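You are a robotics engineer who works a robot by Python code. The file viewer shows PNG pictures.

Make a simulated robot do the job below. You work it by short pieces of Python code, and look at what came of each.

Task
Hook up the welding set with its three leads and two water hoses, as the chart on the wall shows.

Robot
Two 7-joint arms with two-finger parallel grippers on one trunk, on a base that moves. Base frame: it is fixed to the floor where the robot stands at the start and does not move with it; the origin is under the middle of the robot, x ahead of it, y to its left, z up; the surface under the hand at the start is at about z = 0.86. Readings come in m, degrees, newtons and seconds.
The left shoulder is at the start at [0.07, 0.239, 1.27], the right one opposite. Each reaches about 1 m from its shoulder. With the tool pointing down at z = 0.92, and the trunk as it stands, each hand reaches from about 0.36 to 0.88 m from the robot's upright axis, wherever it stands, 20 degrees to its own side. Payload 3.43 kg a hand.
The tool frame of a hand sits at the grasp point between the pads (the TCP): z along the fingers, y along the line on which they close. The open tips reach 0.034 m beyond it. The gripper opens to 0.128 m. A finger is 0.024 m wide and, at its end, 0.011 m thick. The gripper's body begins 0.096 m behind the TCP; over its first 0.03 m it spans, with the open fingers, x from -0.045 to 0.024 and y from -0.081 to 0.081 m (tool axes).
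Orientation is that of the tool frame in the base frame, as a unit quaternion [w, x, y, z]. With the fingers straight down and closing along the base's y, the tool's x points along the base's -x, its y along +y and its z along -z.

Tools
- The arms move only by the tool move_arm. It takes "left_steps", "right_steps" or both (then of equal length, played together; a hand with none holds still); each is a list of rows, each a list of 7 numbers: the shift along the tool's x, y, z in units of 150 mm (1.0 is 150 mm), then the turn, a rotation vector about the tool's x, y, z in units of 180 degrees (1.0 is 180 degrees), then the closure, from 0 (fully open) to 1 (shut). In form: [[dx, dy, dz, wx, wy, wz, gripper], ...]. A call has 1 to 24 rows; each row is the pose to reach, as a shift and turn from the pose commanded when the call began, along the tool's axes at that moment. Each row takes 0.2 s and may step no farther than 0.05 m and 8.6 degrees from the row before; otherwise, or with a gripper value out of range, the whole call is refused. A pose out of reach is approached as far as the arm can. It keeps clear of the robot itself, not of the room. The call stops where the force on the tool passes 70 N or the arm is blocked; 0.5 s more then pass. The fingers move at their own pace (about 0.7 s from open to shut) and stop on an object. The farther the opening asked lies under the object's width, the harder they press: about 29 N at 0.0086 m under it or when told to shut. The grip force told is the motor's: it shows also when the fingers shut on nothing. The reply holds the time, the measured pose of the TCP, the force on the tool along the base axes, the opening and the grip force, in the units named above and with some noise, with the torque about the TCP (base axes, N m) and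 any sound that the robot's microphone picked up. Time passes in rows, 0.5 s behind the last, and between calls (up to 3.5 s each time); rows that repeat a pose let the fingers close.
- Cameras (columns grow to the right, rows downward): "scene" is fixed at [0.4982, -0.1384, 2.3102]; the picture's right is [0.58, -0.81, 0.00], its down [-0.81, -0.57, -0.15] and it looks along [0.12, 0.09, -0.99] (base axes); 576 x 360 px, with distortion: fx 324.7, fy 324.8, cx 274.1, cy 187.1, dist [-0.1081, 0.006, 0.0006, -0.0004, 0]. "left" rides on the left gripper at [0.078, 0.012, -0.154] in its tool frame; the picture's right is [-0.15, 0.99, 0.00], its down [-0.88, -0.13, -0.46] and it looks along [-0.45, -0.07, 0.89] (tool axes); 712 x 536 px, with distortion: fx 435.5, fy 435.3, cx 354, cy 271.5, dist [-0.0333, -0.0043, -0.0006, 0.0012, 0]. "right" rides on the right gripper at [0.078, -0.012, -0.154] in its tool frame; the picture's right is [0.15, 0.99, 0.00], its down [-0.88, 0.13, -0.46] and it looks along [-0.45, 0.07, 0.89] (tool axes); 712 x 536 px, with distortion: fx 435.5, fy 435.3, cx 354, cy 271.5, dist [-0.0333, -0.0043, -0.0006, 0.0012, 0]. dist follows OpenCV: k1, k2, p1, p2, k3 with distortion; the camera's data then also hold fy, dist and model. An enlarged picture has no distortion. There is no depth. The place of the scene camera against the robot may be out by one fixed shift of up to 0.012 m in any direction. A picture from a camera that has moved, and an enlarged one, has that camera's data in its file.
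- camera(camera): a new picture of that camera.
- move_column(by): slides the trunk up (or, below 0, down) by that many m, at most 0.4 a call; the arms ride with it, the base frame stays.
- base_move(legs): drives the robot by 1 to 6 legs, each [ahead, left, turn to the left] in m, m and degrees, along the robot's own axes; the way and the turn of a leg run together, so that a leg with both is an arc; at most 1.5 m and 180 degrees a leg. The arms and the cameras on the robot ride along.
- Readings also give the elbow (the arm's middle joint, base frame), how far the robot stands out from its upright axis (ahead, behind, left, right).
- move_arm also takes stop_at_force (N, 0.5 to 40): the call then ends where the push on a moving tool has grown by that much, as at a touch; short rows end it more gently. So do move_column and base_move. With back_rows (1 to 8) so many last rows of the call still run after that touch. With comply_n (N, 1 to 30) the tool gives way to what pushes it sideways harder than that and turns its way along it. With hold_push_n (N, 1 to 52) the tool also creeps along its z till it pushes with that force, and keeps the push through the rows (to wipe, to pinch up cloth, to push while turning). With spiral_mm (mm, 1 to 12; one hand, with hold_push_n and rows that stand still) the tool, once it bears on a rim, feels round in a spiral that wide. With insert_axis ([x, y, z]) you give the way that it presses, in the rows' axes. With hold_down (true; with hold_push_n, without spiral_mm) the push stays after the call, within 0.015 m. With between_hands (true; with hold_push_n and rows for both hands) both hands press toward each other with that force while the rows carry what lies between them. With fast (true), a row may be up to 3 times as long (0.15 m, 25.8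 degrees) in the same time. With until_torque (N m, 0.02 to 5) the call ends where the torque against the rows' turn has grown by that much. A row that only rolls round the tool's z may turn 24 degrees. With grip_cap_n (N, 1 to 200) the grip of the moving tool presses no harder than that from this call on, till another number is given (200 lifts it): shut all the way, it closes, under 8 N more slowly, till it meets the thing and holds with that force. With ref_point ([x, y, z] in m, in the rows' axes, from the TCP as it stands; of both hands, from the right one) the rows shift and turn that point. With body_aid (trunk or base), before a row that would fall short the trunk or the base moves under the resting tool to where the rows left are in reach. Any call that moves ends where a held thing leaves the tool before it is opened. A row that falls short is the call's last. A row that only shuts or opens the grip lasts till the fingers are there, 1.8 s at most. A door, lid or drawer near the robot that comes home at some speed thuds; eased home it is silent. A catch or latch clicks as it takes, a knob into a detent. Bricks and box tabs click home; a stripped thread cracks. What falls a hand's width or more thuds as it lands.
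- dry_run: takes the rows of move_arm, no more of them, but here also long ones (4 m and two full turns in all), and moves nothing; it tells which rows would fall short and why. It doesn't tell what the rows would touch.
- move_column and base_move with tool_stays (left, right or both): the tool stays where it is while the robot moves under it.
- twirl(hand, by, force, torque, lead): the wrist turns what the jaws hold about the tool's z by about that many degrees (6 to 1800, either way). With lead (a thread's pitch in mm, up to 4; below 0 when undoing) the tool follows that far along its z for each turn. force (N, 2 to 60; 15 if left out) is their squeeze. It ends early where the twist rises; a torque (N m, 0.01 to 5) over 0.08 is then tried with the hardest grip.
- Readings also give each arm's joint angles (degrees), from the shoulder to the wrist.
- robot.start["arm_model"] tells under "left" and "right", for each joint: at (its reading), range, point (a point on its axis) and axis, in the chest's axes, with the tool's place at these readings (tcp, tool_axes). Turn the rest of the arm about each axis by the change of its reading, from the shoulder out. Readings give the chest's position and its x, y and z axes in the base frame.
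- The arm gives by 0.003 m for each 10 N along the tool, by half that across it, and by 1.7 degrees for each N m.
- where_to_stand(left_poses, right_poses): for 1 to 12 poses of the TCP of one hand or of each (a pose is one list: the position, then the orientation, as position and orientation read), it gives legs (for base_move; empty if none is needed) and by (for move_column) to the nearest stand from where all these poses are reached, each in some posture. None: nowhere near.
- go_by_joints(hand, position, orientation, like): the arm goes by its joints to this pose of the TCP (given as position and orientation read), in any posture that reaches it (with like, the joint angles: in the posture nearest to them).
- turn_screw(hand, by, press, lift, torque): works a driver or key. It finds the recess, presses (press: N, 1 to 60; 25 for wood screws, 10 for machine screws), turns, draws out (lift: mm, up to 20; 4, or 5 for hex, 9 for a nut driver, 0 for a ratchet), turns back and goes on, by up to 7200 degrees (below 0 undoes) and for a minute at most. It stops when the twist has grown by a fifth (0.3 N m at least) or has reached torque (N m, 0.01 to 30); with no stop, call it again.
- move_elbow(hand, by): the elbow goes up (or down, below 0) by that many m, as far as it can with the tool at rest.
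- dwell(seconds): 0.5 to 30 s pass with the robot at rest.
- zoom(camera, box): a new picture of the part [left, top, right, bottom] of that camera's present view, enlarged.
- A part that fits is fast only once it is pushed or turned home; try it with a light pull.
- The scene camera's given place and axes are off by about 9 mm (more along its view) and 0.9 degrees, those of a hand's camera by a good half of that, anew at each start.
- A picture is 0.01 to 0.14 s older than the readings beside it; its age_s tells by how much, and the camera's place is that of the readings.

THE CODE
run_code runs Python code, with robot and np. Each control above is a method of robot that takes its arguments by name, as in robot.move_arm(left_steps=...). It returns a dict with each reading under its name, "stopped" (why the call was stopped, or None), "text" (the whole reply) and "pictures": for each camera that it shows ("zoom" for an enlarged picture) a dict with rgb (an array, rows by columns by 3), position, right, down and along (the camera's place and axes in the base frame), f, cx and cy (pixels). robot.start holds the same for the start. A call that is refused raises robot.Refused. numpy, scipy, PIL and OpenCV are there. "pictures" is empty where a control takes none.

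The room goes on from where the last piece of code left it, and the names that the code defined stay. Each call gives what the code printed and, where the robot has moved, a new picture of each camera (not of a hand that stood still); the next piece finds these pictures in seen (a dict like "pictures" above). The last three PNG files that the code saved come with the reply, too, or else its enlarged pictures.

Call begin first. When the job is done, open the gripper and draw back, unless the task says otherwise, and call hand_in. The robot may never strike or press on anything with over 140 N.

Request:
begin()

```text
The code runs in /workdir/runs/start0.
time: 0.0
left_position: [0.3628, 0.2546, 1.3512]
left_orientation: [0.001, 0.001, 1.0, -0.001]
left_contact_force: [-0.6, 0.9, -0.1]
left_wrist_torque: [0.0, 0.03, 0.0]
left_opening: 0.1279
left_finger_force: 0.0
left_joint angles: [126.2, 51.4, -74.7, 123.0, -44.8, 110.5, -96.6]
left_elbow: [0.2992, 0.5528, 1.4512]
right_position: [0.3609, -0.0271, 1.3104]
right_orientation: [-0.001, 0.0, 1.0, -0.001]
right_contact_force: [-1.0, 1.2, 0.1]
right_wrist_torque: [-0.02, -0.01, 0.03]
right_opening: 0.1279
right_finger_force: 0.1
right_joint angles: [103.9, 11.9, -53.9, 119.0, -56.5, 114.9, -60.8]
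right_elbow: [0.4795, -0.3027, 1.3908]
trunk travel left (down, up): [-0.75, 0.19]
robot x, y, heading: [0.001, 0.0032, -0.2]
stands out: [0.565, 0.299, 0.633, 0.38]
chest position: [0.004, 0.0004, 1.2694]
chest axes: [[1.0, 0.0, -0.0035], [0.0, 1.0, -0.0011], [0.0035, 0.0011, 1.0]]
at 0 s; pictures: scene, right, left
```

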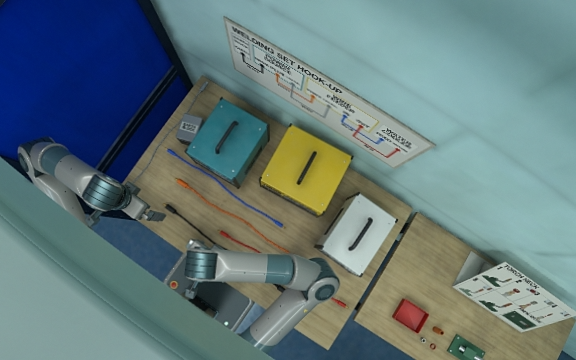

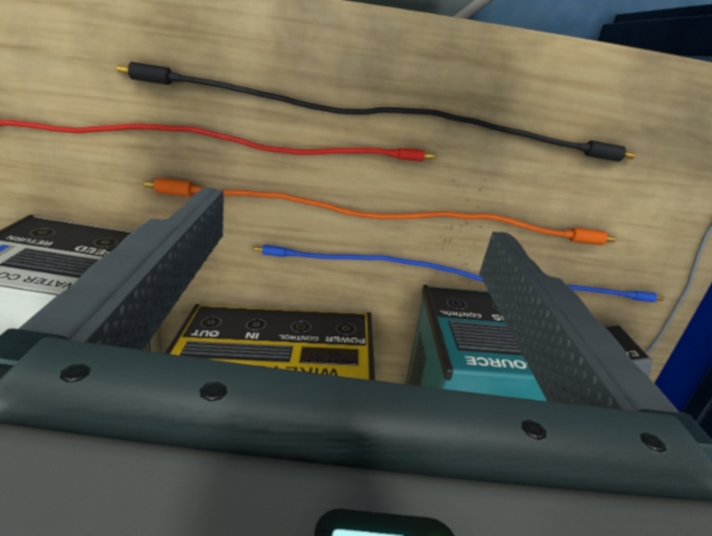

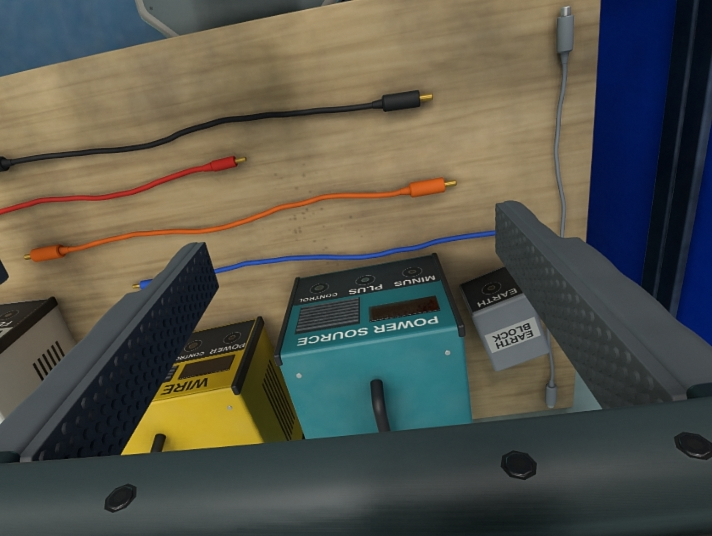

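```python
from PIL import Image
import cv2
print(robot.start.keys())
print(robot.start["arm_model"])
for k,v in robot.start['pictures'].items():
    print(k,{a:b for a,b in v.items() if a!='rgb'})
r=robot.zoom(camera="scene",box=[215,5,445,175])
print({a:b for a,b in r['pictures']['zoom'].items() if a!='rgb'}, r['pictures']['zoom']['rgb'].shape)
Image.fromarray(r['pictures']['zoom']['rgb']).save('chart.png')
r=robot.zoom(camera="scene",box=[120,70,400,330])
Image.fromarray(r['pictures']['zoom']['rgb']).save('bench.png')
```

```text
dict_keys(['stopped', 'text', 'time', 'left_position', 'left_orientation', 'left_contact_force', 'left_wrist_torque', 'left_opening', 'left_finger_force', 'left_joint angles', 'left_elbow', 'right_position', 'right_orientation', 'right_contact_force', 'right_wrist_torque', 'right_opening', 'right_finger_force', 'right_joint angles', 'right_elbow', 'trunk travel left (down, up)', 'robot x, y, heading', 'stands out', 'chest position', 'chest axes', 'pictures', 'arm_model'])
{'left': {'at': [126.2, 51.41, -74.73, 122.97, -44.78, 110.51, -96.6], 'range': [[-66.0, 170.0], [-23.0, 147.0], [-147.0, 147.0], [2.0, 144.0], [-164.0, 164.0], [-115.0, 115.0], [-172.0, 172.0]], 'point': [[0.0656, 0.1619, 0.0008], [0.0656, 0.238, 0.0009], [0.1301, 0.3384, 0.0485], [0.2953, 0.553, 0.1813], [0.3284, 0.4635, 0.241], [0.3524, 0.2505, 0.3213], [0.3528, 0.2505, 0.2663]], 'axis': [[0.0, -1.0, -0.0011], [-0.5935, -0.0009, 0.8049], [-0.502, -0.7813, -0.371], [0.7382, -0.1636, -0.6544], [-0.1049, 0.9305, -0.3509], [0.9934, 0.1147, 0.0072], [-0.0072, -0.0003, 1.0]], 'slides': [False, False, False, False, False, False, False], 'tcp': [0.3541, 0.2506, 0.0853], 'tool_axes': [[-1.0, 0.0003, -0.0072], [0.0003, 1.0, 0.0003], [0.0072, 0.0003, -1.0]]}, 'right': {'at': [103.93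, 11.87, -53.9, 118.99, -56.46, 114.95, -60.81], 'range': [[-66.0, 170.0], [-23.0, 147.0], [-147.0, 147.0], [2.0, 144.0], [-164.0, 164.0], [-115.0, 115.0], [-172.0, 172.0]], 'point': [[0.0656, -0.1647, 0.0004], [0.0656, -0.2409, 0.0003], [0.1876, -0.2673, 0.031], [0.4727, -0.3033, 0.1225], [0.4522, -0.2115, 0.1843], [0.3504, -0.0305, 0.2805], [0.3507, -0.0304, 0.2255]], 'axis': [[0.0, -1.0, -0.0011], [0.244, 0.0011, -0.9698], [0.949, -0.206, 0.2386], [-0.3147, -0.5774, 0.7534], [-0.4447, 0.7909, 0.4204], [-0.8728, -0.488, -0.0052], [0.0053, 0.0012, -1.0]], 'slides': [False, False, False, False, False, False, False], 'tcp': [0.3516, -0.0302, 0.0445], 'tool_axes': [[-1.0, -0.0004, -0.0053], [-0.0004, 1.0, 0.0012], [0.0053, 0.0012, -1.0]]}}
scene {'position': array([ 0.4982, -0.1384,  2.3102]), 'right': array([ 0.581 , -0.8139,  0.    ]), 'down': array([-0.8051, -0.5747, -0.1469]), 'along': array([ 0.1195,  0.0853, -0.9892]), 'f': 324.7, 'cx': 274.1, 'cy': 187.1, 'fy': 324.8, 'dist': array([-0.1081,  0.006 ,  0.0006, -0.0004,  0.    ]), 'model': 'radial', 'age_s': 0.045}
right {'position': array([ 0.2846, -0.0393,  1.4638]), 'right': array([-1.462e-01,  9.893e-01, -1.000e-04]), 'down': array([0.8814, 0.1303, 0.454 ]), 'along': array([ 0.4491,  0.0662, -0.891 ]), 'f': 435.5, 'cx': 354.0, 'cy': 271.5, 'fy': 435.3, 'dist': array([-0.0333, -0.0043, -0.0006,  0.0012,  0.    ]), 'model': 'radial', 'age_s': 0.029}
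left {'position': array([0.2858, 0.2663, 1.5065]), 'right': array([ 0.1474,  0.9891, -0.0021]), 'down': array([ 0.8808, -0.1303,  0.4553]), 'along': array([ 0.4501, -0.069 , -0.8904]), 'f': 435.5, 'cx': 354.0, 'cy': 271.5, 'fy': 435.3, 'dist': array([-0.0333, -0.0043, -0.0006,  0.0012,  0.    ]), 'model': 'radial', 'age_s': 0.042}
{'position': array([ 0.4982, -0.1384,  2.3102]), 'right': array([ 0.581 , -0.8139,  0.    ]), 'down': array([-0.8051, -0.5747, -0.1469]), 'along': array([ 0.1195,  0.0853, -0.9892]), 'f': 631.0, 'cx': 168.5, 'cy': 381.8, 'age_s': 0.045} (358, 576, 3)
at 0 s; pictures: chart.png, bench.png
```

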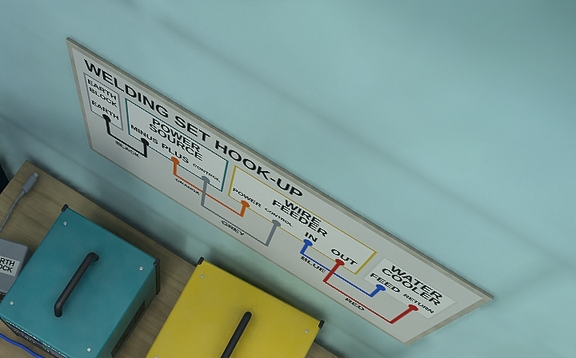

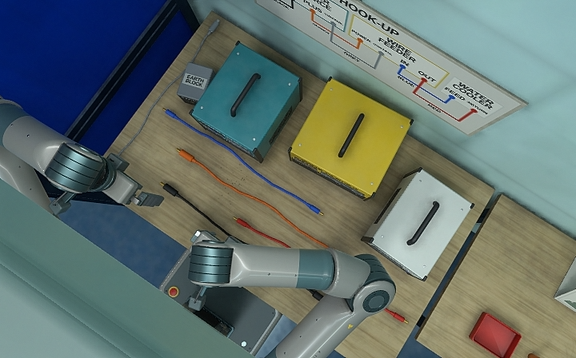

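```python
def save(r,name,cam='zoom'):
    p=r['pictures'][cam] if 'pictures' in r else r
    Image.fromarray(p['rgb']).save(name); return p
r=robot.zoom(camera="scene",box=[218,15,338,120]); p1=save(r,'c1.png')
r=robot.zoom(camera="scene",box=[315,75,435,175]); p2=save(r,'c2.png')
r=robot.zoom(camera="scene",box=[215,5,445,175])
im=r['pictures']['zoom']['rgb']
src=np.float32([[67,38],[493,298],[409,343],[90,150]]);dst=np.float32([[20,20],[1380,20],[1380,560],[20,560]])
Image.fromarray(cv2.warpPerspective(im,cv2.getPerspectiveTransform(src,dst),(1400,580),flags=cv2.INTER_CUBIC)).save('c3.png')
```

```text
at 0 s; pictures: c1.png, c2.png, c3.png
```

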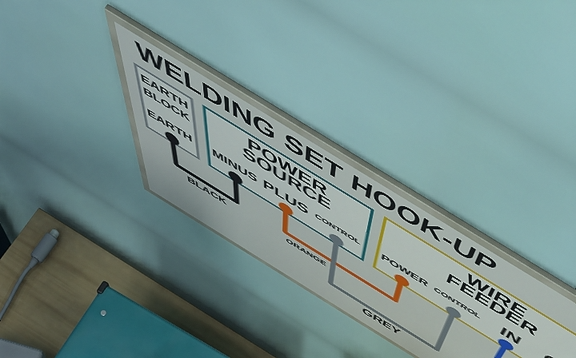

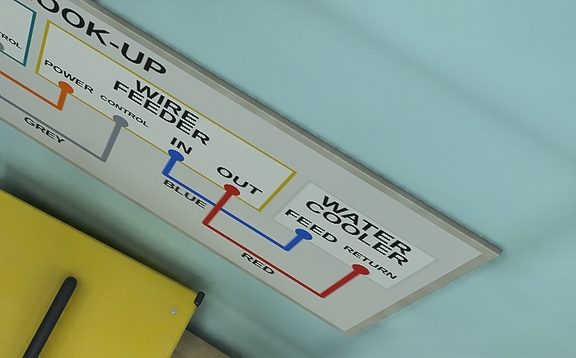

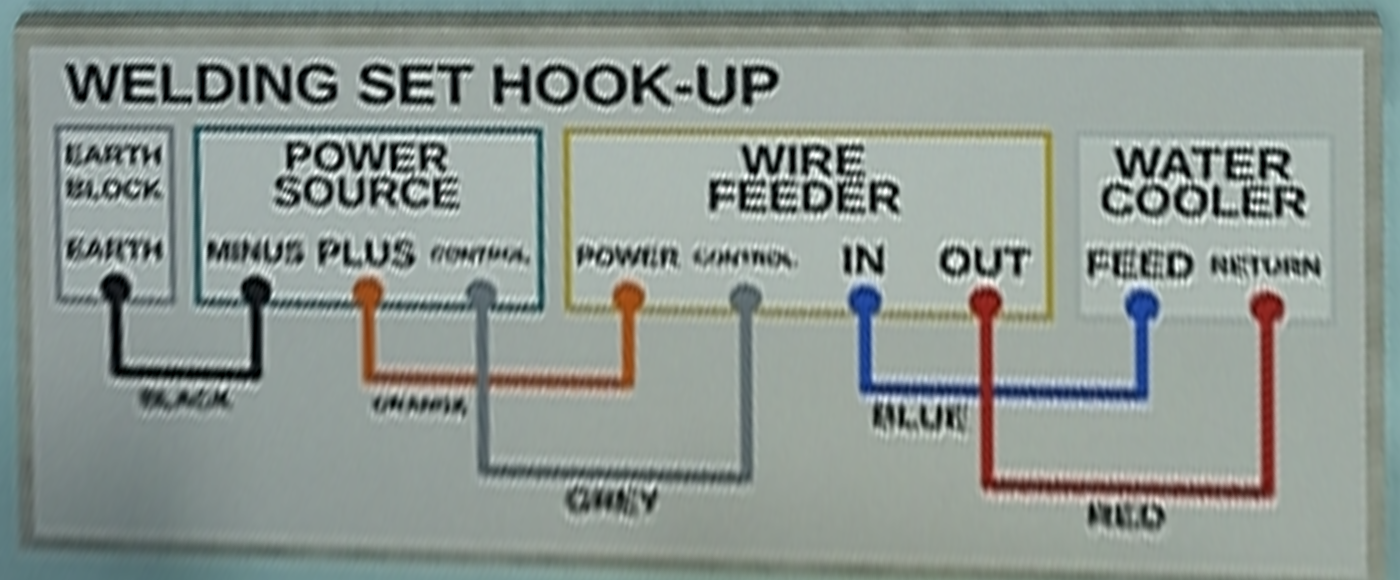

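```python
r=robot.zoom(camera="left",box=[280,230,540,400]); save(r,'a.png')
r=robot.zoom(camera="left",box=[360,60,480,210]); save(r,'b.png')
r=robot.zoom(camera="left",box=[510,0,630,90]); save(r,'c.png')
```

```text
at 0 s; pictures: a.png, b.png, c.png
```

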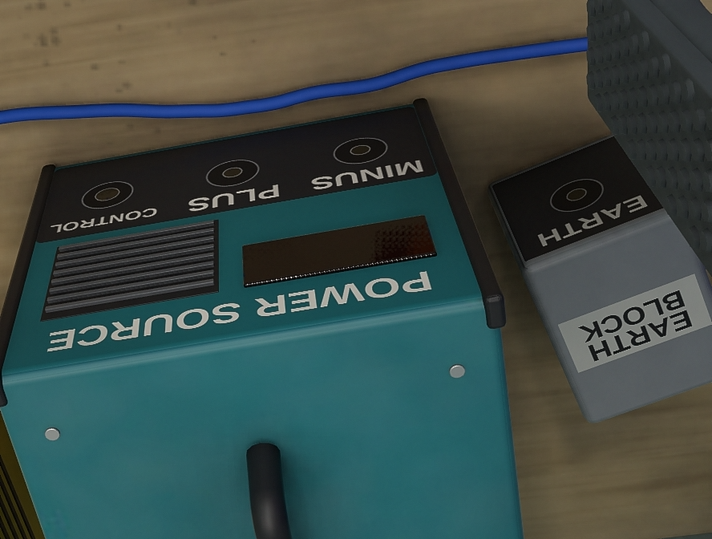

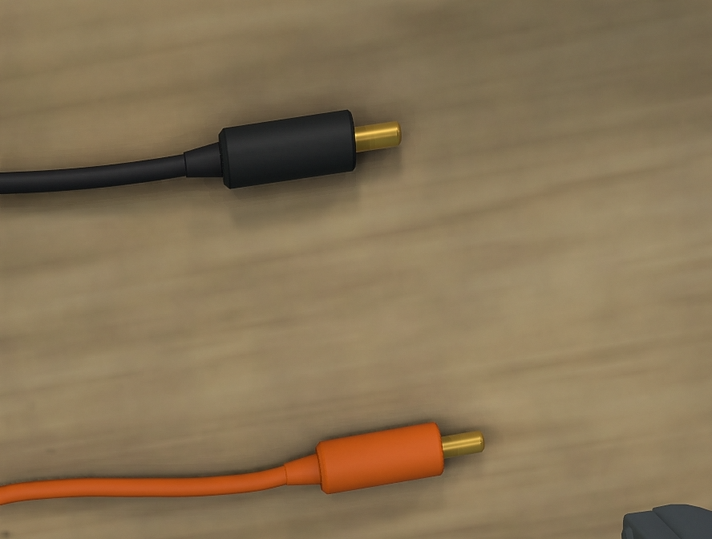

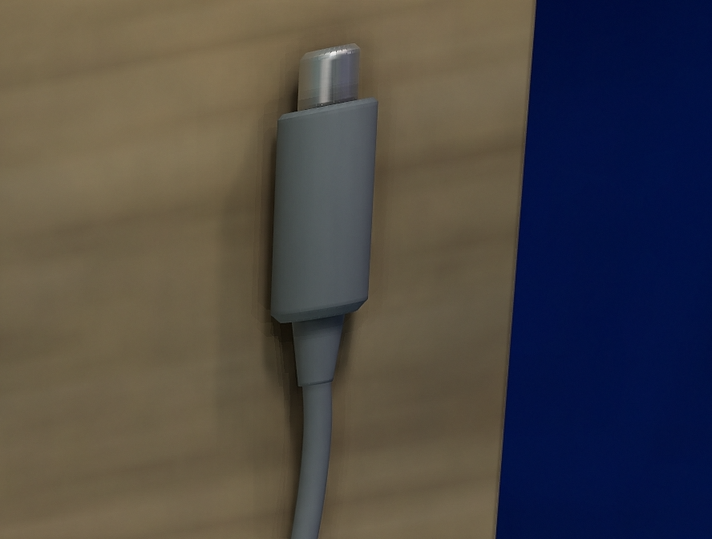

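```python
from scipy.spatial.transform import Rotation as Rot, Slerp
np.set_printoptions(precision=4,suppress=True,linewidth=150)
def ray(p,u,v):
    x=(u-p['cx'])/p['f']; y=(v-p['cy'])/p.get('fy',p['f'])
    if 'dist' in p:
        K=np.array([[p['f'],0,p['cx']],[0,p.get('fy',p['f']),p['cy']],[0,0,1]])
        x,y=cv2.undistortPoints(np.array([[[u,v]]],float),K,np.array(p['dist'],float))[0,0]
    d=x*np.array(p['right'])+y*np.array(p['down'])+np.array(p['along'])
    return np.array(p['position']),d/np.linalg.norm(d)
def onz(p,u,v,z):
    o,d=ray(p,u,v); return o+d*(z-o[2])/d[2]
def onplane(p,u,v,p0,n):
    o,d=ray(p,u,v); return o+d*np.dot(np.array(p0)-o,n)/np.dot(d,n)
def proj(p,X):
    X=np.atleast_2d(X)-p['position']
    c=np.stack([X@p['right'],X@p['down'],X@p['along']],1)
    K=np.array([[p['f'],0,p['cx']],[0,p.get('fy',p['f']),p['cy']],[0,0,1]])
    return cv2.projectPoints(c,np.zeros(3),np.zeros(3),K,np.array(p.get('dist',np.zeros(5)),float))[0][:,0]
def tri(obs):
    A=np.zeros((3,3));b=np.zeros(3);rs=[ray(*o) for o in obs]
    for o,d in rs:
        M=np.eye(3)-np.outer(d,d);A+=M;b+=M@o
    X=np.linalg.solve(A,b)
    return X,[round(float(np.linalg.norm(np.cross(X-o,d)))*1000,2) for o,d in rs]
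S=robot.start['pictures']; L=S['left'];R_=S['right'];C=S['scene']
print('black L tip',tri([(L,432,97),(R_,635,155)]))
print('orange L tip',tri([(L,456,183),(R_,615,240)]))
print('red L tip',tri([(L,245,159),(R_,435,156)]))
print('orange R tip',tri([(L,24,258),(R_,144,184)]))
print('blue R tip',tri([(L,133,286),(R_,253,248)]))
print('PS control',tri([(L,319,287),(R_,455,304)]))
print('WF power',tri([(L,232,337),(R_,346,327)]))
print('WF control',tri([(L,194,346),(R_,301,326)]))
for n,p,u,v in [('grey near tip',L,566,7),('grey far',L,551,408),('black R',R_,117,69),('blue L',R_,662,298),('table edge',L,598,0),('table corner far',L,573,410),('table front',L,0,77),('table front',L,400,2),('table front',R_,712,60),('red R',C,347,305)]:
    print(n,onz(p,u,v,0.87))
for u,v in [(203,75),(412,208),(352,309),(417,211),(123,183),(222,97),(268,124),(232,180),(187,150),(291,124),(353,156),(319,213),(260,180),(359,193),(397,219),(360,275),(322,248)]:
    print((u,v),onz(C,u,v,0.86),onz(C,u,v,1.03))
```

```text
black L tip (array([0.3553, 0.3629, 0.8631]), [3.27, 3.27])
orange L tip (array([0.4827, 0.3911, 0.8585]), [3.94, 3.94])
red L tip (array([0.3982, 0.0874, 0.8708]), [3.76, 3.76])
orange R tip (array([ 0.4885, -0.2967,  0.8943]), [5.75, 5.75])
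blue R tip (array([ 0.5696, -0.1492,  0.8786]), [6.04, 6.04])
PS control (array([0.6045, 0.1612, 0.9034]), [4.69, 4.69])
WF power (array([0.6672, 0.0035, 0.9137]), [8.23, 8.23])
WF control (array([ 0.6753, -0.0648,  0.9142]), [8.43, 8.43])
grey near tip [0.2734 0.5389 0.87  ]
grey far [0.9645 0.5571 0.87  ]
black R [ 0.3449 -0.3321  0.87  ]
blue L [0.5591 0.5012 0.87  ]
table edge [0.2706 0.5793 0.87  ]
table corner far [0.977  0.6012 0.87  ]
table front [ 0.2382 -0.2223  0.87  ]
table front [0.239  0.3302 0.87  ]
table front [0.2221 0.4071 0.87  ]
red R [ 0.4355 -0.5718  0.87  ]
(203, 75) [0.9207 0.5872 0.86  ] [0.8712 0.5022 1.03  ]
(412, 208) [ 0.961  -0.5819  0.86  ] [ 0.9067 -0.5299  1.03  ]
(352, 309) [ 0.4333 -0.6028  0.86  ] [ 0.4409 -0.5484  1.03  ]
(417, 211) [ 0.9631 -0.6088  0.86  ] [ 0.9086 -0.5536  1.03  ]
(123, 183) [0.2824 0.5678 0.86  ] [0.3077 0.485  1.03  ]
(222, 97) [0.8825 0.4409 0.86  ] [0.8374 0.373  1.03  ]
(268, 124) [0.8993 0.1829 0.86  ] [0.8523 0.1452 1.03  ]
(232, 180) [0.5889 0.1611 0.86  ] [0.5783 0.126  1.03  ]
(187, 150) [0.5804 0.4164 0.86  ] [0.5707 0.3513 1.03  ]
(291, 124) [0.9618 0.0955 0.86  ] [0.9074 0.0681 1.03  ]
(353, 156) [ 1.0032 -0.2255  0.86  ] [ 0.944  -0.2153  1.03  ]
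(319, 213) [ 0.6948 -0.2449  0.86  ] [ 0.6718 -0.2324  1.03  ]
(260, 180) [0.6627 0.0575 0.86  ] [0.6435 0.0346 1.03  ]
(359, 193) [ 0.8753 -0.3426  0.86  ] [ 0.8311 -0.3187  1.03  ]
(397, 219) [ 0.878  -0.5509  0.86  ] [ 0.8335 -0.5026  1.03  ]
(360, 275) [ 0.5748 -0.549   0.86  ] [ 0.5658 -0.5008  1.03  ]
(322, 248) [ 0.5751 -0.3436  0.86  ] [ 0.566  -0.3196  1.03  ]
at 0 s; pictures: none, as the robot has not moved
```

```python
import time
def q2R(q): return Rot.from_quat([q[1],q[2],q[3],q[0]]).as_matrix()
def R2q(R):
    q=Rot.from_matrix(R).as_quat(); return [float(q[3]),float(q[0]),float(q[1]),float(q[2])]
R0=np.diag([-1.,1,-1])
def Rz(a): return Rot.from_euler('z',a,degrees=True).as_matrix()
def Ry(a): return Rot.from_euler('y',a,degrees=True).as_matrix()
def Rx(a): return Rot.from_euler('x',a,degrees=True).as_matrix()
def ori(yaw,tilt,roll=0): return Rz(yaw)@Rx(roll)@Ry(-tilt)@R0
print(ori(0,30))
P=[];Q=[]
for i in range(6):
    r=robot.dwell(seconds=0.5); P.append(r['left_position']+r['right_position'] if isinstance(r['left_position'],list) else np.r_[r['left_position'],r['right_position']]);Q.append(np.r_[r['left_orientation'],r['right_orientation']])
print(np.array(P));print(np.array(Q)); print(r['text'])
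for h,p,y,t in [('left',[0.56,0.47,0.90],90,30),('right',[0.56,0.47,0.90],90,30),('left',[0.57,-0.11,0.90],-90,30),('right',[0.57,-0.11,0.90],-90,30),('right',[0.53,-0.47,0.93],0,30),('left',[0.53,-0.40,0.93],0,30),('left',[0.57,0.45,0.93],0,30),('right',[0.57,0.45,0.93],0,30)]:
    r=robot.where_to_stand(**{h+'_poses':[p+R2q(ori(y,t))]}); print(h,p,y,r['text'])
```

```text
[[-0.866  0.     0.5  ]
 [ 0.     1.     0.   ]
 [-0.5    0.    -0.866]]
[[ 0.3626  0.2549  1.3513  0.3606 -0.0268  1.3107]
 [ 0.3626  0.2549  1.3512  0.3606 -0.0269  1.3107]
 [ 0.3626  0.2549  1.3512  0.3606 -0.0269  1.3107]
 [ 0.3626  0.2549  1.3512  0.3607 -0.0269  1.3107]
 [ 0.3626  0.2549  1.3512  0.3607 -0.0269  1.3107]
 [ 0.3626  0.2549  1.3512  0.3607 -0.0269  1.3107]]
[[ 0.001  0.001  1.    -0.002 -0.002  0.     1.    -0.001]
 [ 0.001  0.001  1.    -0.002 -0.002  0.     1.    -0.001]
 [ 0.001  0.001  1.    -0.002 -0.002  0.     1.    -0.001]
 [ 0.001  0.001  1.    -0.002 -0.002  0.     1.    -0.001]
 [ 0.001  0.001  1.    -0.002 -0.002  0.     1.    -0.001]
 [ 0.001  0.001  1.    -0.002 -0.002  0.     1.    -0.001]]
time: 3.1
left_position: [0.3626, 0.2549, 1.3512]
left_orientation: [0.001, 0.001, 1.0, -0.002]
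left_contact_force: [0.4, -0.1, 0.0]
left_mean force: [0.01, 0.22, -0.06]
left_wrist_torque: [0.04, 0.02, -0.02]
left_opening: 0.1279
left_finger_force: 0.0
left_joint angles: [126.2, 51.5, -74.7, 123.0, -44.7, 110.5, -96.6]
left_elbow: [0.2992, 0.5528, 1.4512]
right_position: [0.3607, -0.0269, 1.3107]
right_orientation: [-0.002, 0.0, 1.0, -0.001]
right_contact_force: [-0.4, -0.1, 0.6]
right_mean force: [0.03, 0.14, -0.21]
right_wrist_torque: [-0.02, 0.02, -0.03]
right_opening: 0.1279
right_finger_force: 0.0
right_joint angles: [104.0, 11.8, -53.9, 118.9, -56.4, 115.0, -60.8]
right_elbow: [0.4764, -0.2988, 1.3906]
trunk travel left (down, up): [-0.75, 0.19]
robot x, y, heading: [0.001, 0.0032, -0.2]
stands out: [0.565, 0.299, 0.633, 0.38]
chest position: [0.004, 0.0004, 1.2694]
chest axes: [[1.0, 0.0, -0.0035], [0.0, 1.0, -0.0011], [0.0035, 0.0011, 1.0]]
left [0.56, 0.47, 0.9] 90 legs: []
by: 0.0
right [0.56, 0.47, 0.9] 90 legs: [[0.15, 0.15, 0.0]]
by: 0.0
left [0.57, -0.11, 0.9] -90 legs: []
by: 0.0
right [0.57, -0.11, 0.9] -90 legs: []
by: 0.0
right [0.53, -0.47, 0.93] 0 legs: []
by: 0.0
left [0.53, -0.4, 0.93] 0 legs: [[0.0, -0.15, 0.0]]
by: 0.0
left [0.57, 0.45, 0.93] 0 legs: []
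by: 0.0
right [0.57, 0.45, 0.93] 0 legs: [[0.075, 0.225, 0.0]]
by: 0.0
at 3 s; pictures: scene
```

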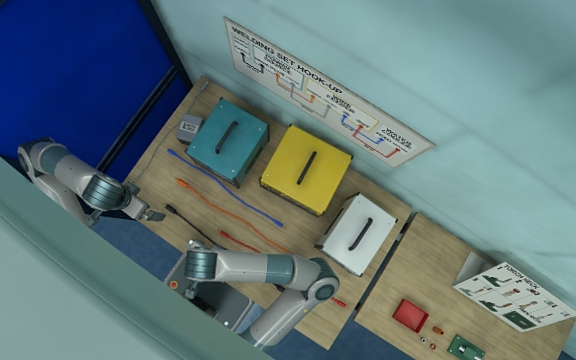

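```python
ST={'r':r if 'left_position' in r else robot.dwell(seconds=0.5)}
GR={'left':0.0,'right':0.0}
def upd(r):
    if 'left_position' in r or 'right_position' in r:
        d=dict(ST['r']); d.update(r); ST['r']=d
    return r
def pose(h):
    r=ST['r']; q=np.array(r[h+'_orientation'],float)
    return np.array(r[h+'_position'],float),q2R(q/np.linalg.norm(q))
def ypr(R):
    M=R@R0.T; y,p,x=Rot.from_matrix(M).as_euler('ZYX',degrees=True); return np.round([y,-p,x],2)
def info(h):
    r=ST['r'];p,R=pose(h)
    print(h,'p',p,'yaw/tilt/roll',ypr(R),'F',r[h+'_contact_force'],'open',r[h+'_opening'],'gf',r[h+'_finger_force'],'q',r[h+'_joint angles'],'elb',r[h+'_elbow'])
def G(op): return float(np.clip(1-op/0.128,0,1))
def mkrows(h,wps,grip=None,ds=0.03,da=6.0,nmin=1):
    p0,Ra=pose(h); rows=[]; pp,Rp=p0,Ra; g=GR[h] if grip is None else grip
    for p,R in wps:
        p=pp if p is None else np.array(p,float); R=Rp if R is None else R
        rv=Rot.from_matrix(Rp.T@R).as_rotvec()
        n=max(nmin,int(np.ceil(max(np.linalg.norm(p-pp)/ds,np.degrees(np.linalg.norm(rv))/da))))
        for i in range(1,n+1):
            s=i/n; rows.append((pp+s*(p-pp),Rp@Rot.from_rotvec(s*rv).as_matrix(),g))
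        pp,Rp=p,R
    return rows
def rel(base,rows):
    p0,Ra=base
    return [[float(x) for x in np.r_[Ra.T@(p-p0)/0.15,Rot.from_matrix(Ra.T@R).as_rotvec()/np.pi,g]] for p,R,g in rows]
def play(plan,quiet=False,**kw):
    n=max(len(v) for v in plan.values())
    plan={h:v+[v[-1]]*(n-len(v)) for h,v in plan.items()}
    base={h:pose(h) for h in plan}
    for i in range(0,n,24):
        a={h+'_steps':rel(base[h],v[i:i+24]) for h,v in plan.items()}
        r=upd(robot.move_arm(**a,**kw))
        for h,v in plan.items():
            e=v[min(i+23,n-1)]; base[h]=(e[0],e[1]); GR[h]=e[2]
        extra=[l for l in r['text'].split('\n') if not l.startswith(('time:','left_','right_','trunk travel','robot x','stands out','chest '))]
        if extra: print('  >>',extra)
        if r['stopped']:
            print('STOPPED',r['stopped']); break
    for h,v in plan.items():
        if not quiet: info(h)
        e=np.linalg.norm(pose(h)[0]-v[-1][0]); ea=np.degrees(Rot.from_matrix(pose(h)[1].T@v[-1][1]).magnitude())
        if (e>0.004 or ea>2) and not r['stopped'] and 'hold_push_n' not in kw: print('!! off target',h,round(e,4),round(ea,1))
    return r
def go(h,p=None,R=None,grip=None,ds=0.03,da=6.0,quiet=False,hold=0,**kw):
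    rows=mkrows(h,[(p,R)],grip,ds,da); rows+= [rows[-1]]*hold
    return play({h:rows},quiet,**kw)
def path(h,wps,grip=None,ds=0.03,da=6.0,quiet=False,**kw): return play({h:mkrows(h,wps,grip,ds,da)},quiet,**kw)
def dry(h,wps):
    rows=[(np.array(p,float),R,GR[h]) for p,R in wps]
    print(robot.dry_run(**{h+'_steps':rel(pose(h),rows)})['text'])
dry('left',[([0.47,0.30,1.08],ori(0,30))]); dry('right',[([0.50,-0.15,1.08],ori(0,30))])
r=play({'left':mkrows('left',[([0.47,0.30,1.08],ori(0,30))]),'right':mkrows('right',[([0.50,-0.15,1.08],ori(0,30))])})
print(r['text'])
```

```text
left hand would fall short: row 1 (row 1: joint 4 at its end (1 is at the shoulder); short by 0.095 m and 10.0 degrees; the last pose is in reach with the trunk moved by -0.1 m; with body_aid the robot looks for a place from which the rows are in reach)
every row is in reach
  >> ['left hand out of reach, approached as far as the arm can: row 8 (row 8: joint 4 at its end (1 is at the shoulder); short by 0.03 m and 3.0 degrees)', "left joints allow a turn about the tool's z of: [70.0, -270.0]", "right joints allow a turn about the tool's z of: [250.0, -100.0]"]
left p [0.4405 0.2846 1.165 ] yaw/tilt/roll [ 0.2  20.51  0.2 ] F [0.3, 0.3, -0.2] open 0.1279 gf 0.2 q [109.5, 63.8, -86.5, 144.2, -88.3, 92.0, -99.6] elb [0.2773, 0.6045, 1.3444]
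!! off target left 0.0913 9.5
right p [ 0.4702 -0.1277  1.1259] yaw/tilt/roll [-0.1  24.01 -0.1 ] F [0.8, 0.5, 0.2] open 0.1279 gf 0.0 q [98.6, 35.1, -84.1, 141.0, -100.5, 97.9, -75.5] elb [0.4357, -0.4587, 1.3277]
!! off target right 0.0591 6.0
time: 6.6
left_position: [0.4405, 0.2846, 1.165]
left_orientation: [0.178, -0.002, 0.984, 0.002]
left_contact_force: [0.3, 0.3, -0.2]
left_wrist_torque: [-0.01, 0.0, 0.02]
left_opening: 0.1279
left_finger_force: 0.2
left_joint angles: [109.5, 63.8, -86.5, 144.2, -88.3, 92.0, -99.6]
left_elbow: [0.2773, 0.6045, 1.3444]
left hand out of reach, approached as far as the arm can: row 8 (row 8: joint 4 at its end (1 is at the shoulder); short by 0.03 m and 3.0 degrees)
right_position: [0.4702, -0.1277, 1.1259]
right_orientation: [0.208, 0.001, 0.978, -0.001]
right_contact_force: [0.8, 0.5, 0.2]
right_wrist_torque: [-0.02, 0.0, 0.0]
right_opening: 0.1279
right_finger_force: 0.0
right_joint angles: [98.6, 35.1, -84.1, 141.0, -100.5, 97.9, -75.5]
right_elbow: [0.4357, -0.4587, 1.3277]
left joints allow a turn about the tool's z of: [70.0, -270.0]
right joints allow a turn about the tool's z of: [250.0, -100.0]
trunk travel left (down, up): [-0.75, 0.19]
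robot x, y, heading: [0.001, 0.0032, -0.2]
stands out: [0.514, 0.299, 0.679, 0.529]
chest position: [0.0036, -0.0, 1.2709]
chest axes: [[1.0, 0.0, -0.0034], [0.0, 1.0, -0.0006], [0.0034, 0.0006, 1.0]]
at 7 s; pictures: scene, right, left
```

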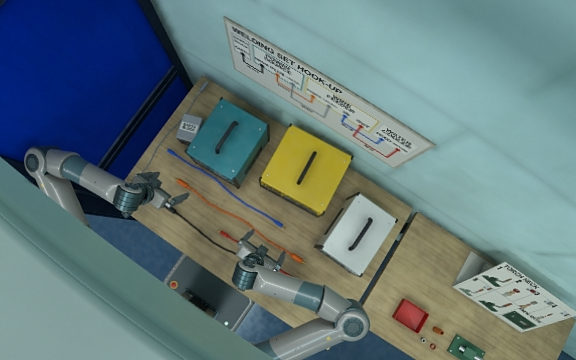

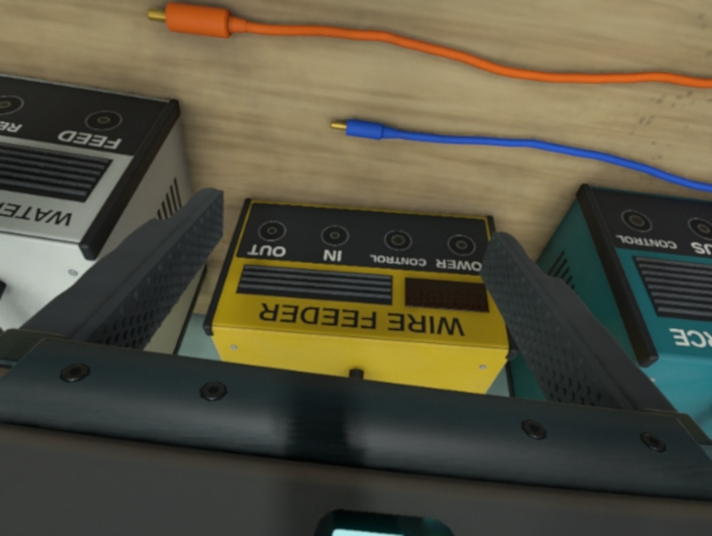

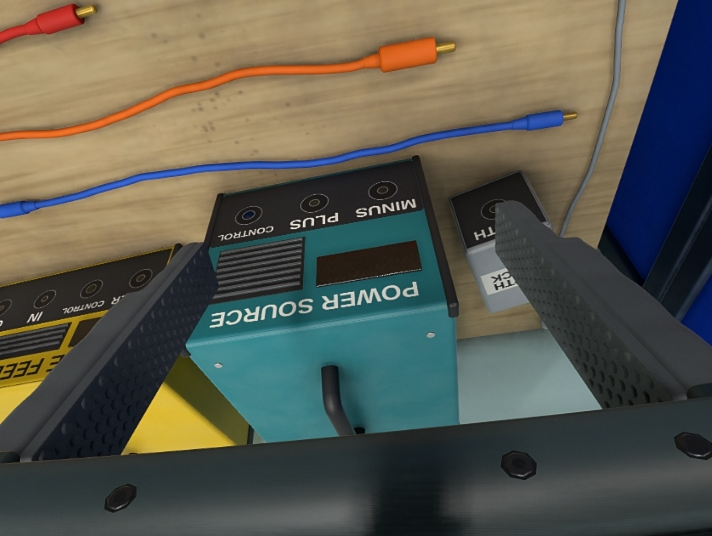

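```python
V=[]  # saved views
def snap(h,tag=''):
    r=robot.camera(camera=h); p=dict(r['pictures'][h]); p['hand']=h; p['tcp']=pose(h) if h!='scene' else None; p['tag']=tag; V.append(p); return p
snap('left');snap('right')
r=upd(robot.move_column(by=0.14)); print(r['text'])
r=play({'left':mkrows('left',[([0.47,0.32,1.06],ori(0,30))]),'right':mkrows('right',[([0.50,-0.15,1.04],ori(0,30))])})
robot.dwell(seconds=0.5)
a=snap('left');b=snap('right')
print(a['position'],a['right'],a['down'],a['along'])
for p in (a,b):
    t,R=p['tcp']; print(R.T@(p['position']-t),R.T@p['right'],R.T@p['down'],R.T@p['along'])
```

```text
time: 9.0
left_position: [0.4415, 0.283, 1.3039]
left_orientation: [0.177, -0.001, 0.984, 0.001]
left_contact_force: [0.4, 0.4, 0.3]
left_wrist_torque: [-0.02, -0.03, 0.04]
left_opening: 0.1279
left_finger_force: 0.1
left_joint angles: [110.0, 63.8, -87.0, 144.2, -88.2, 91.8, -99.5]
left_elbow: [0.2762, 0.6127, 1.4855]
right_position: [0.472, -0.1262, 1.2668]
right_orientation: [0.207, 0.0, 0.978, 0.001]
right_contact_force: [0.5, -0.3, 0.2]
right_wrist_torque: [0.02, -0.01, 0.02]
right_opening: 0.1279
right_finger_force: 0.1
right_joint angles: [99.1, 35.1, -84.5, 140.9, -100.2, 97.4, -75.5]
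right_elbow: [0.4327, -0.4581, 1.47]
trunk travel left (down, up): [-0.89, 0.05]
robot x, y, heading: [0.001, 0.0032, -0.2]
stands out: [0.514, 0.299, 0.679, 0.529]
chest position: [0.0044, 0.0014, 1.4085]
chest axes: [[1.0, 0.0, -0.0036], [0.0, 1.0, -0.0007], [0.0036, 0.0007, 1.0]]
  >> ['left hand out of reach, approached as far as the arm can: row 1 (row 1: joint 4 at its end (1 is at the shoulder); short by 0.019 m and 1.0 degrees)', "left joints allow a turn about the tool's z of: [70.0, -270.0]", "right joints allow a turn about the tool's z of: [250.0, -100.0]"]
left p [0.4446 0.2859 1.2951] yaw/tilt/roll [ 0.1  20.39  0.1 ] F [0.5, -0.6, -1.0] open 0.1279 gf 0.1 q [108.9, 64.1, -87.4, 144.2, -89.7, 91.3, -99.8] elb [0.2731, 0.6114, 1.4809]
!! off target left 0.2389 9.6
right p [ 0.4746 -0.1305  1.2395] yaw/tilt/roll [-0.03 25.07  0.12] F [-0.5, -0.4, -0.1] open 0.1279 gf 0.1 q [95.9, 35.7, -86.9, 142.2, -106.2, 97.1, -74.9] elb [0.4339, -0.4629, 1.4492]
!! off target right 0.2021 4.9
[0.3168 0.2969 1.4134] [0.1342 0.9895 0.0534] [ 0.6654 -0.1299  0.7351] [ 0.7343 -0.0632 -0.6758]
[ 0.0785  0.0115 -0.1554] [-0.146   0.9893 -0.001 ] [-0.8796 -0.1303 -0.4574] [-0.4527 -0.066   0.8892]
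[ 0.0764 -0.0113 -0.1531] [0.1455 0.9893 0.0015] [-0.8811  0.1304 -0.4548] [-0.4502  0.065   0.8906]
at 10 s; pictures: scene, right, left
```

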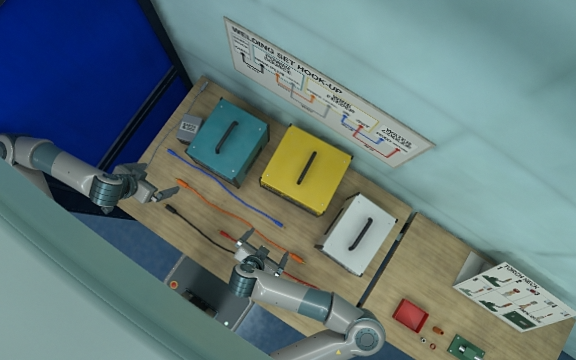

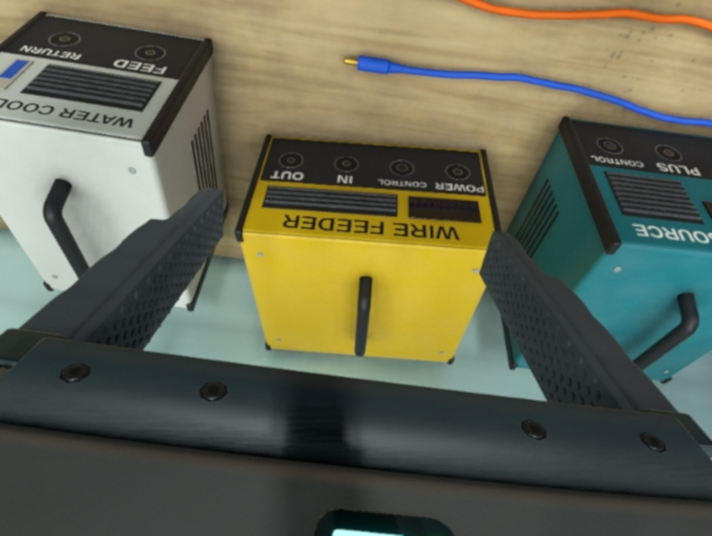

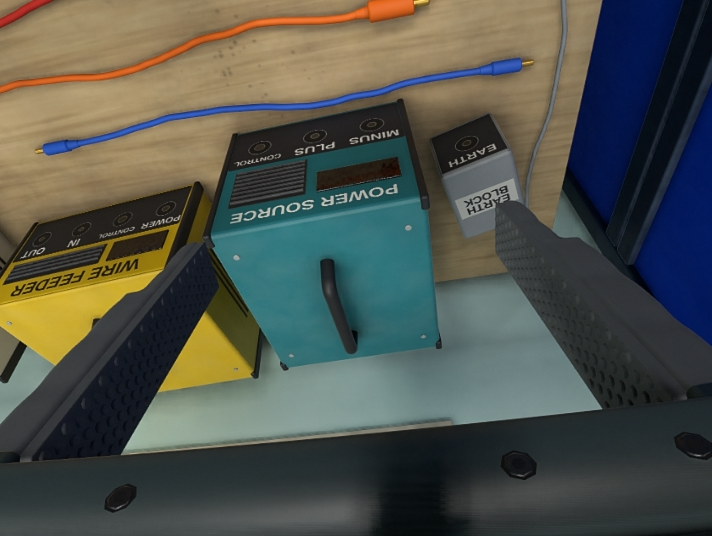

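```python
def settle(s=0.5): return upd(robot.dwell(seconds=s))
settle()
r=play({'left':mkrows('left',[([0.46,0.30,1.28],ori(0,5)),([0.46,0.32,1.10],ori(0,10)),([0.48,0.33,1.02],ori(0,30))]),
        'right':mkrows('right',[([0.48,-0.14,1.22],ori(0,10)),([0.49,-0.15,1.10],ori(0,15)),([0.52,-0.15,1.02],ori(0,30))])})
settle()
r=robot.camera(camera='left'); print(r.keys())
a=snap('left');b=snap('right')
for p in (a,b):
    t,R=p['tcp']; print(R.T@(p['position']-t),R.T@p['right'],R.T@p['down'],R.T@p['along'])
```

```text
>> ["left joints allow a turn about the tool's z of: [100.0, -350.0]", "right joints allow a turn about the tool's z of: [300.0, -130.0]"]
left p [0.4786 0.3309 1.0209] yaw/tilt/roll [-0.19 30.27 -0.19] F [0.6, -0.5, 0.8] open 0.1279 gf 0.1 q [70.4, 68.6, -105.8, 136.8, -152.5, 67.1, -95.3] elb [0.2415, 0.6271, 1.3386]
right p [ 0.5191 -0.1496  1.0185] yaw/tilt/roll [-0.09 29.43 -0.09] F [0.4, 0.1, 0.0] open 0.1279 gf 0.0 q [71.6, 38.6, -103.5, 130.7, -147.1, 85.3, -80.4] elb [0.4023, -0.4795, 1.2907]
dict_keys(['stopped', 'text', 'taken', 'pictures'])
[ 0.0773  0.0099 -0.1543] [-0.148   0.9889  0.0011] [-0.8816 -0.1314 -0.4534] [-0.4483 -0.068   0.8913]
[ 0.0776 -0.0124 -0.1524] [ 0.1462  0.9892 -0.0011] [-0.8801  0.1295 -0.4568] [-0.4518  0.0677  0.8896]
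at 15 s; pictures: scene, right, left
```

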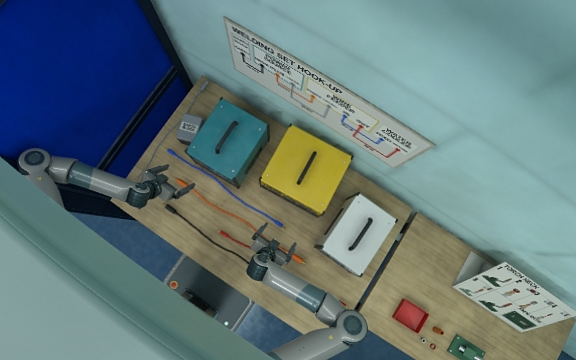

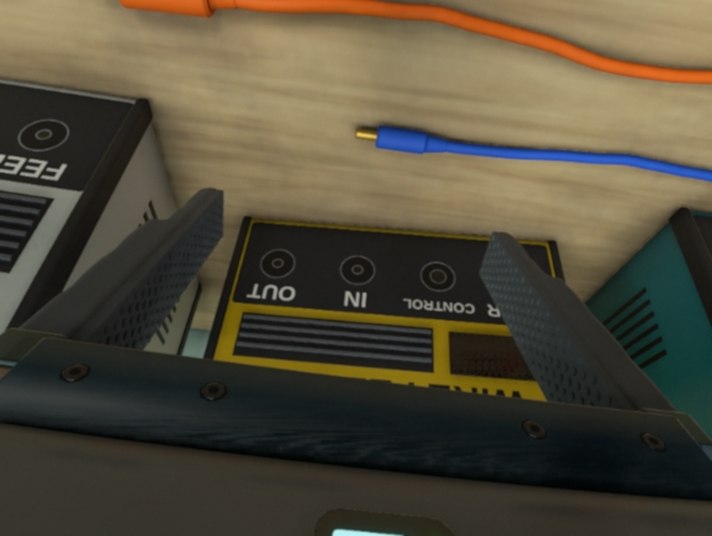

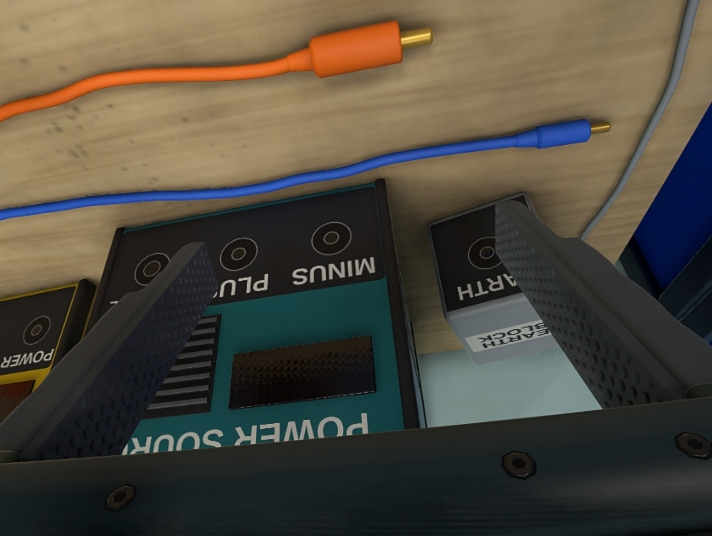

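```python
LP=[(0.51,0.24,0.98,0,35,0),(0.51,0.42,0.98,0,35,0),(0.50,0.42,1.0,-30,22,0),(0.49,0.36,1.08,-45,15,0),(0.49,0.30,1.08,0,15,10),(0.50,0.30,1.02,30,25,0),(0.51,0.22,1.0,0,25,-10)]
RP=[(0.58,-0.10,0.98,0,35,0),(0.56,-0.18,0.98,0,35,0),(0.54,-0.16,1.0,30,22,0),(0.48,-0.25,1.08,-35,15,0),(0.47,-0.40,1.05,0,20,10),(0.47,-0.44,0.98,0,35,0),(0.46,-0.42,1.0,25,25,-10)]
for l,rr in zip(LP,RP):
    r=play({'left':mkrows('left',[(l[:3],ori(*l[3:]))]),'right':mkrows('right',[(rr[:3],ori(*rr[3:]))])},quiet=True)
    settle(0.7); a=snap('left');b=snap('right')
    for p in (a,b):
        t,R=p['tcp']; print(p['hand'],t,ypr(R),R.T@(p['position']-t),R.T@p['along'],ST['r'][p['hand']+'_joint angles'])
    if r['stopped']: break
def mosaic(ims,n=4,s=0.5):
    ims=[cv2.resize(i,None,fx=s,fy=s,interpolation=cv2.INTER_AREA) for i in ims]
    H=max(i.shape[0] for i in ims);W=max(i.shape[1] for i in ims)
    M=np.zeros((H*((len(ims)+n-1)//n),W*n,3),np.uint8)
    for k,i in enumerate(ims): M[H*(k//n):H*(k//n)+i.shape[0],W*(k%n):W*(k%n)+i.shape[1]]=i
    return M
Image.fromarray(mosaic([v['rgb'] for v in V[6:]])).save('m.png')
```

```text
>> ["left joints allow a turn about the tool's z of: [110.0, -290.0]", "right joints allow a turn about the tool's z of: [280.0, -130.0]"]
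left [0.5122 0.2394 0.9801] [ 0.13 34.91 -0.04] [ 0.0788  0.0105 -0.1543] [-0.4531 -0.0662  0.889 ] [64.0, 51.8, -105.2, 131.4, -163.0, 76.5, -84.2]
right [ 0.5796 -0.1     0.9789] [ 0.27 35.28  0.27] [ 0.0759 -0.0103 -0.1536] [-0.4507  0.0625  0.8905] [68.5, 30.3, -104.1, 117.4, -154.5, 81.1, -80.8]
  >> ["left joints allow a turn about the tool's z of: [80.0, -360.0]", "right joints allow a turn about the tool's z of: [290.0, -120.0]", 'the left forearm leant on something, up to 27 N', 'stops so far: 1', 'stopped in row 7 (left hand): the arm was blocked (forearm on something outside); the commanded pose is now the measured one']
STOPPED stopped in row 7 (left hand): the arm was blocked (forearm on something outside); the commanded pose is now the measured one
left [0.5113 0.3578 0.9793] [ 0.13 34.91 -0.04] [ 0.0782  0.0119 -0.1534] [-0.4516 -0.0653  0.8899] [64.7, 68.5, -105.6, 128.2, -162.6, 58.7, -93.2]
right [ 0.5601 -0.1808  0.982 ] [ 0.   35.02  0.  ] [ 0.0779 -0.0102 -0.1519] [-0.4534  0.0659  0.8888] [68.4, 41.7, -105.8, 123.7, -157.5, 77.2, -82.4]
at 19 s; pictures: scene, right, left, m.png
```

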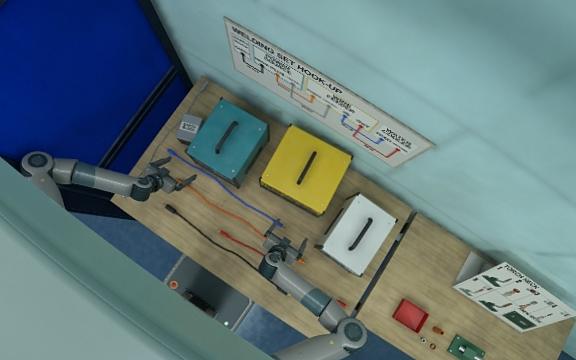

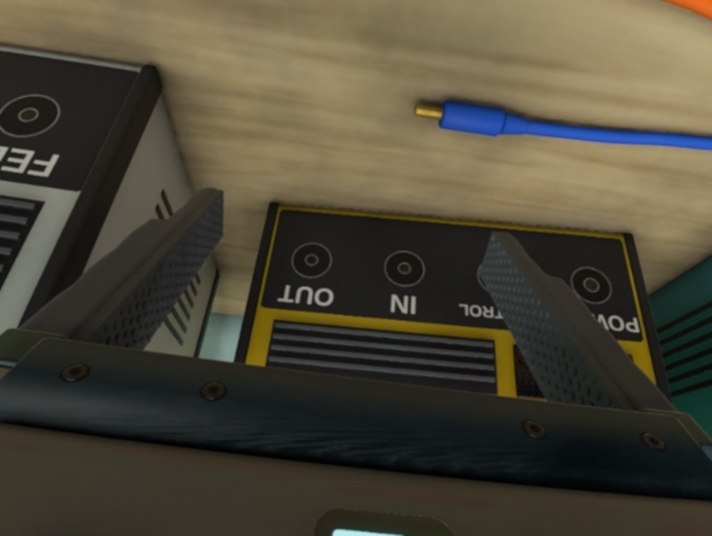

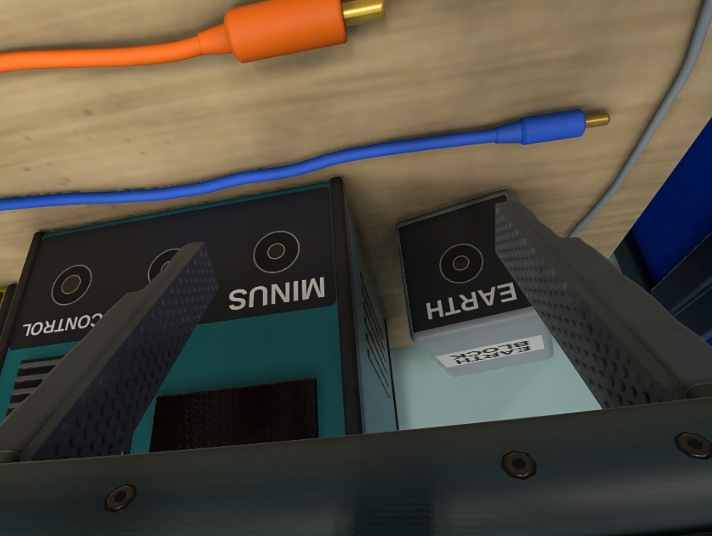

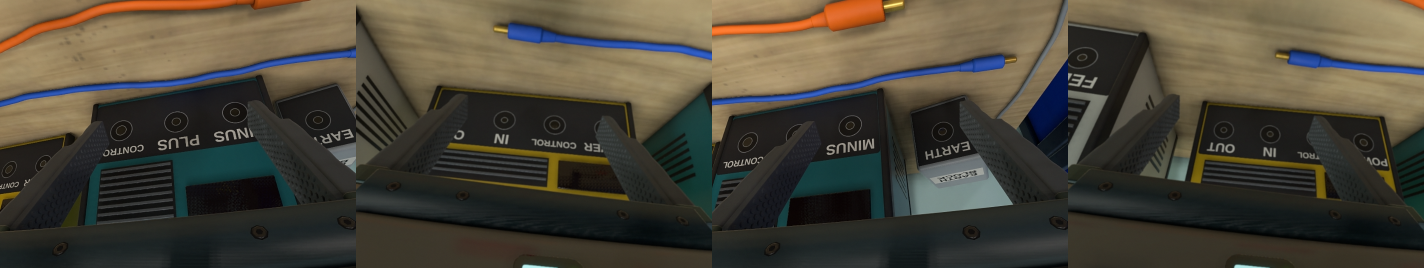

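```python
print(ST['r']['text'])
r=go('left',[0.51,0.26,0.99],ori(0,30))
r=robot.zoom(camera='scene',box=[0,0,230,240]); save(r,'a.png')
```

```text
time: 19.3
left_position: [0.5113, 0.3578, 0.9793]
left_orientation: [0.3, -0.001, 0.954, 0.0]
left_contact_force: [0.4, -0.4, -0.4]
left_mean force: [0.02, 0.27, -0.15]
left_wrist_torque: [-0.02, 0.01, 0.01]
left_opening: 0.1279
left_finger_force: 0.0
left_joint angles: [64.7, 68.5, -105.6, 128.2, -162.6, 58.7, -93.2]
left_elbow: [0.2338, 0.6254, 1.3216]
right_position: [0.5601, -0.1808, 0.982]
right_orientation: [0.301, 0.0, 0.954, 0.0]
right_contact_force: [0.7, -0.3, -0.4]
right_mean force: [0.17, -0.09, -0.01]
right_wrist_torque: [0.04, 0.01, -0.01]
right_opening: 0.1279
right_finger_force: 0.1
right_joint angles: [68.4, 41.7, -105.8, 123.7, -157.5, 77.2, -82.4]
right_elbow: [0.3819, -0.5006, 1.2765]
trunk travel left (down, up): [-0.892, 0.048]
robot x, y, heading: [0.001, 0.0032, -0.2]
stands out: [0.59, 0.299, 0.704, 0.577]
chest position: [0.0042, 0.0008, 1.4126]
chest axes: [[1.0, 0.0, -0.0032], [0.0, 1.0, -0.0006], [0.0032, 0.0006, 1.0]]
stops so far: 1
  >> ["left joints allow a turn about the tool's z of: [110.0, -320.0]", 'stops so far: 1']
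left p [0.5102 0.2597 0.9892] yaw/tilt/roll [ 0.23 30.13 -0.42] F [-0.3, 0.5, -0.1] open 0.1279 gf 0.1 q [67.0, 55.3, -104.1, 131.2, -154.1, 72.9, -89.0] elb [0.3133, 0.5745, 1.2979]
at 22 s; pictures: scene, left, a.png
```

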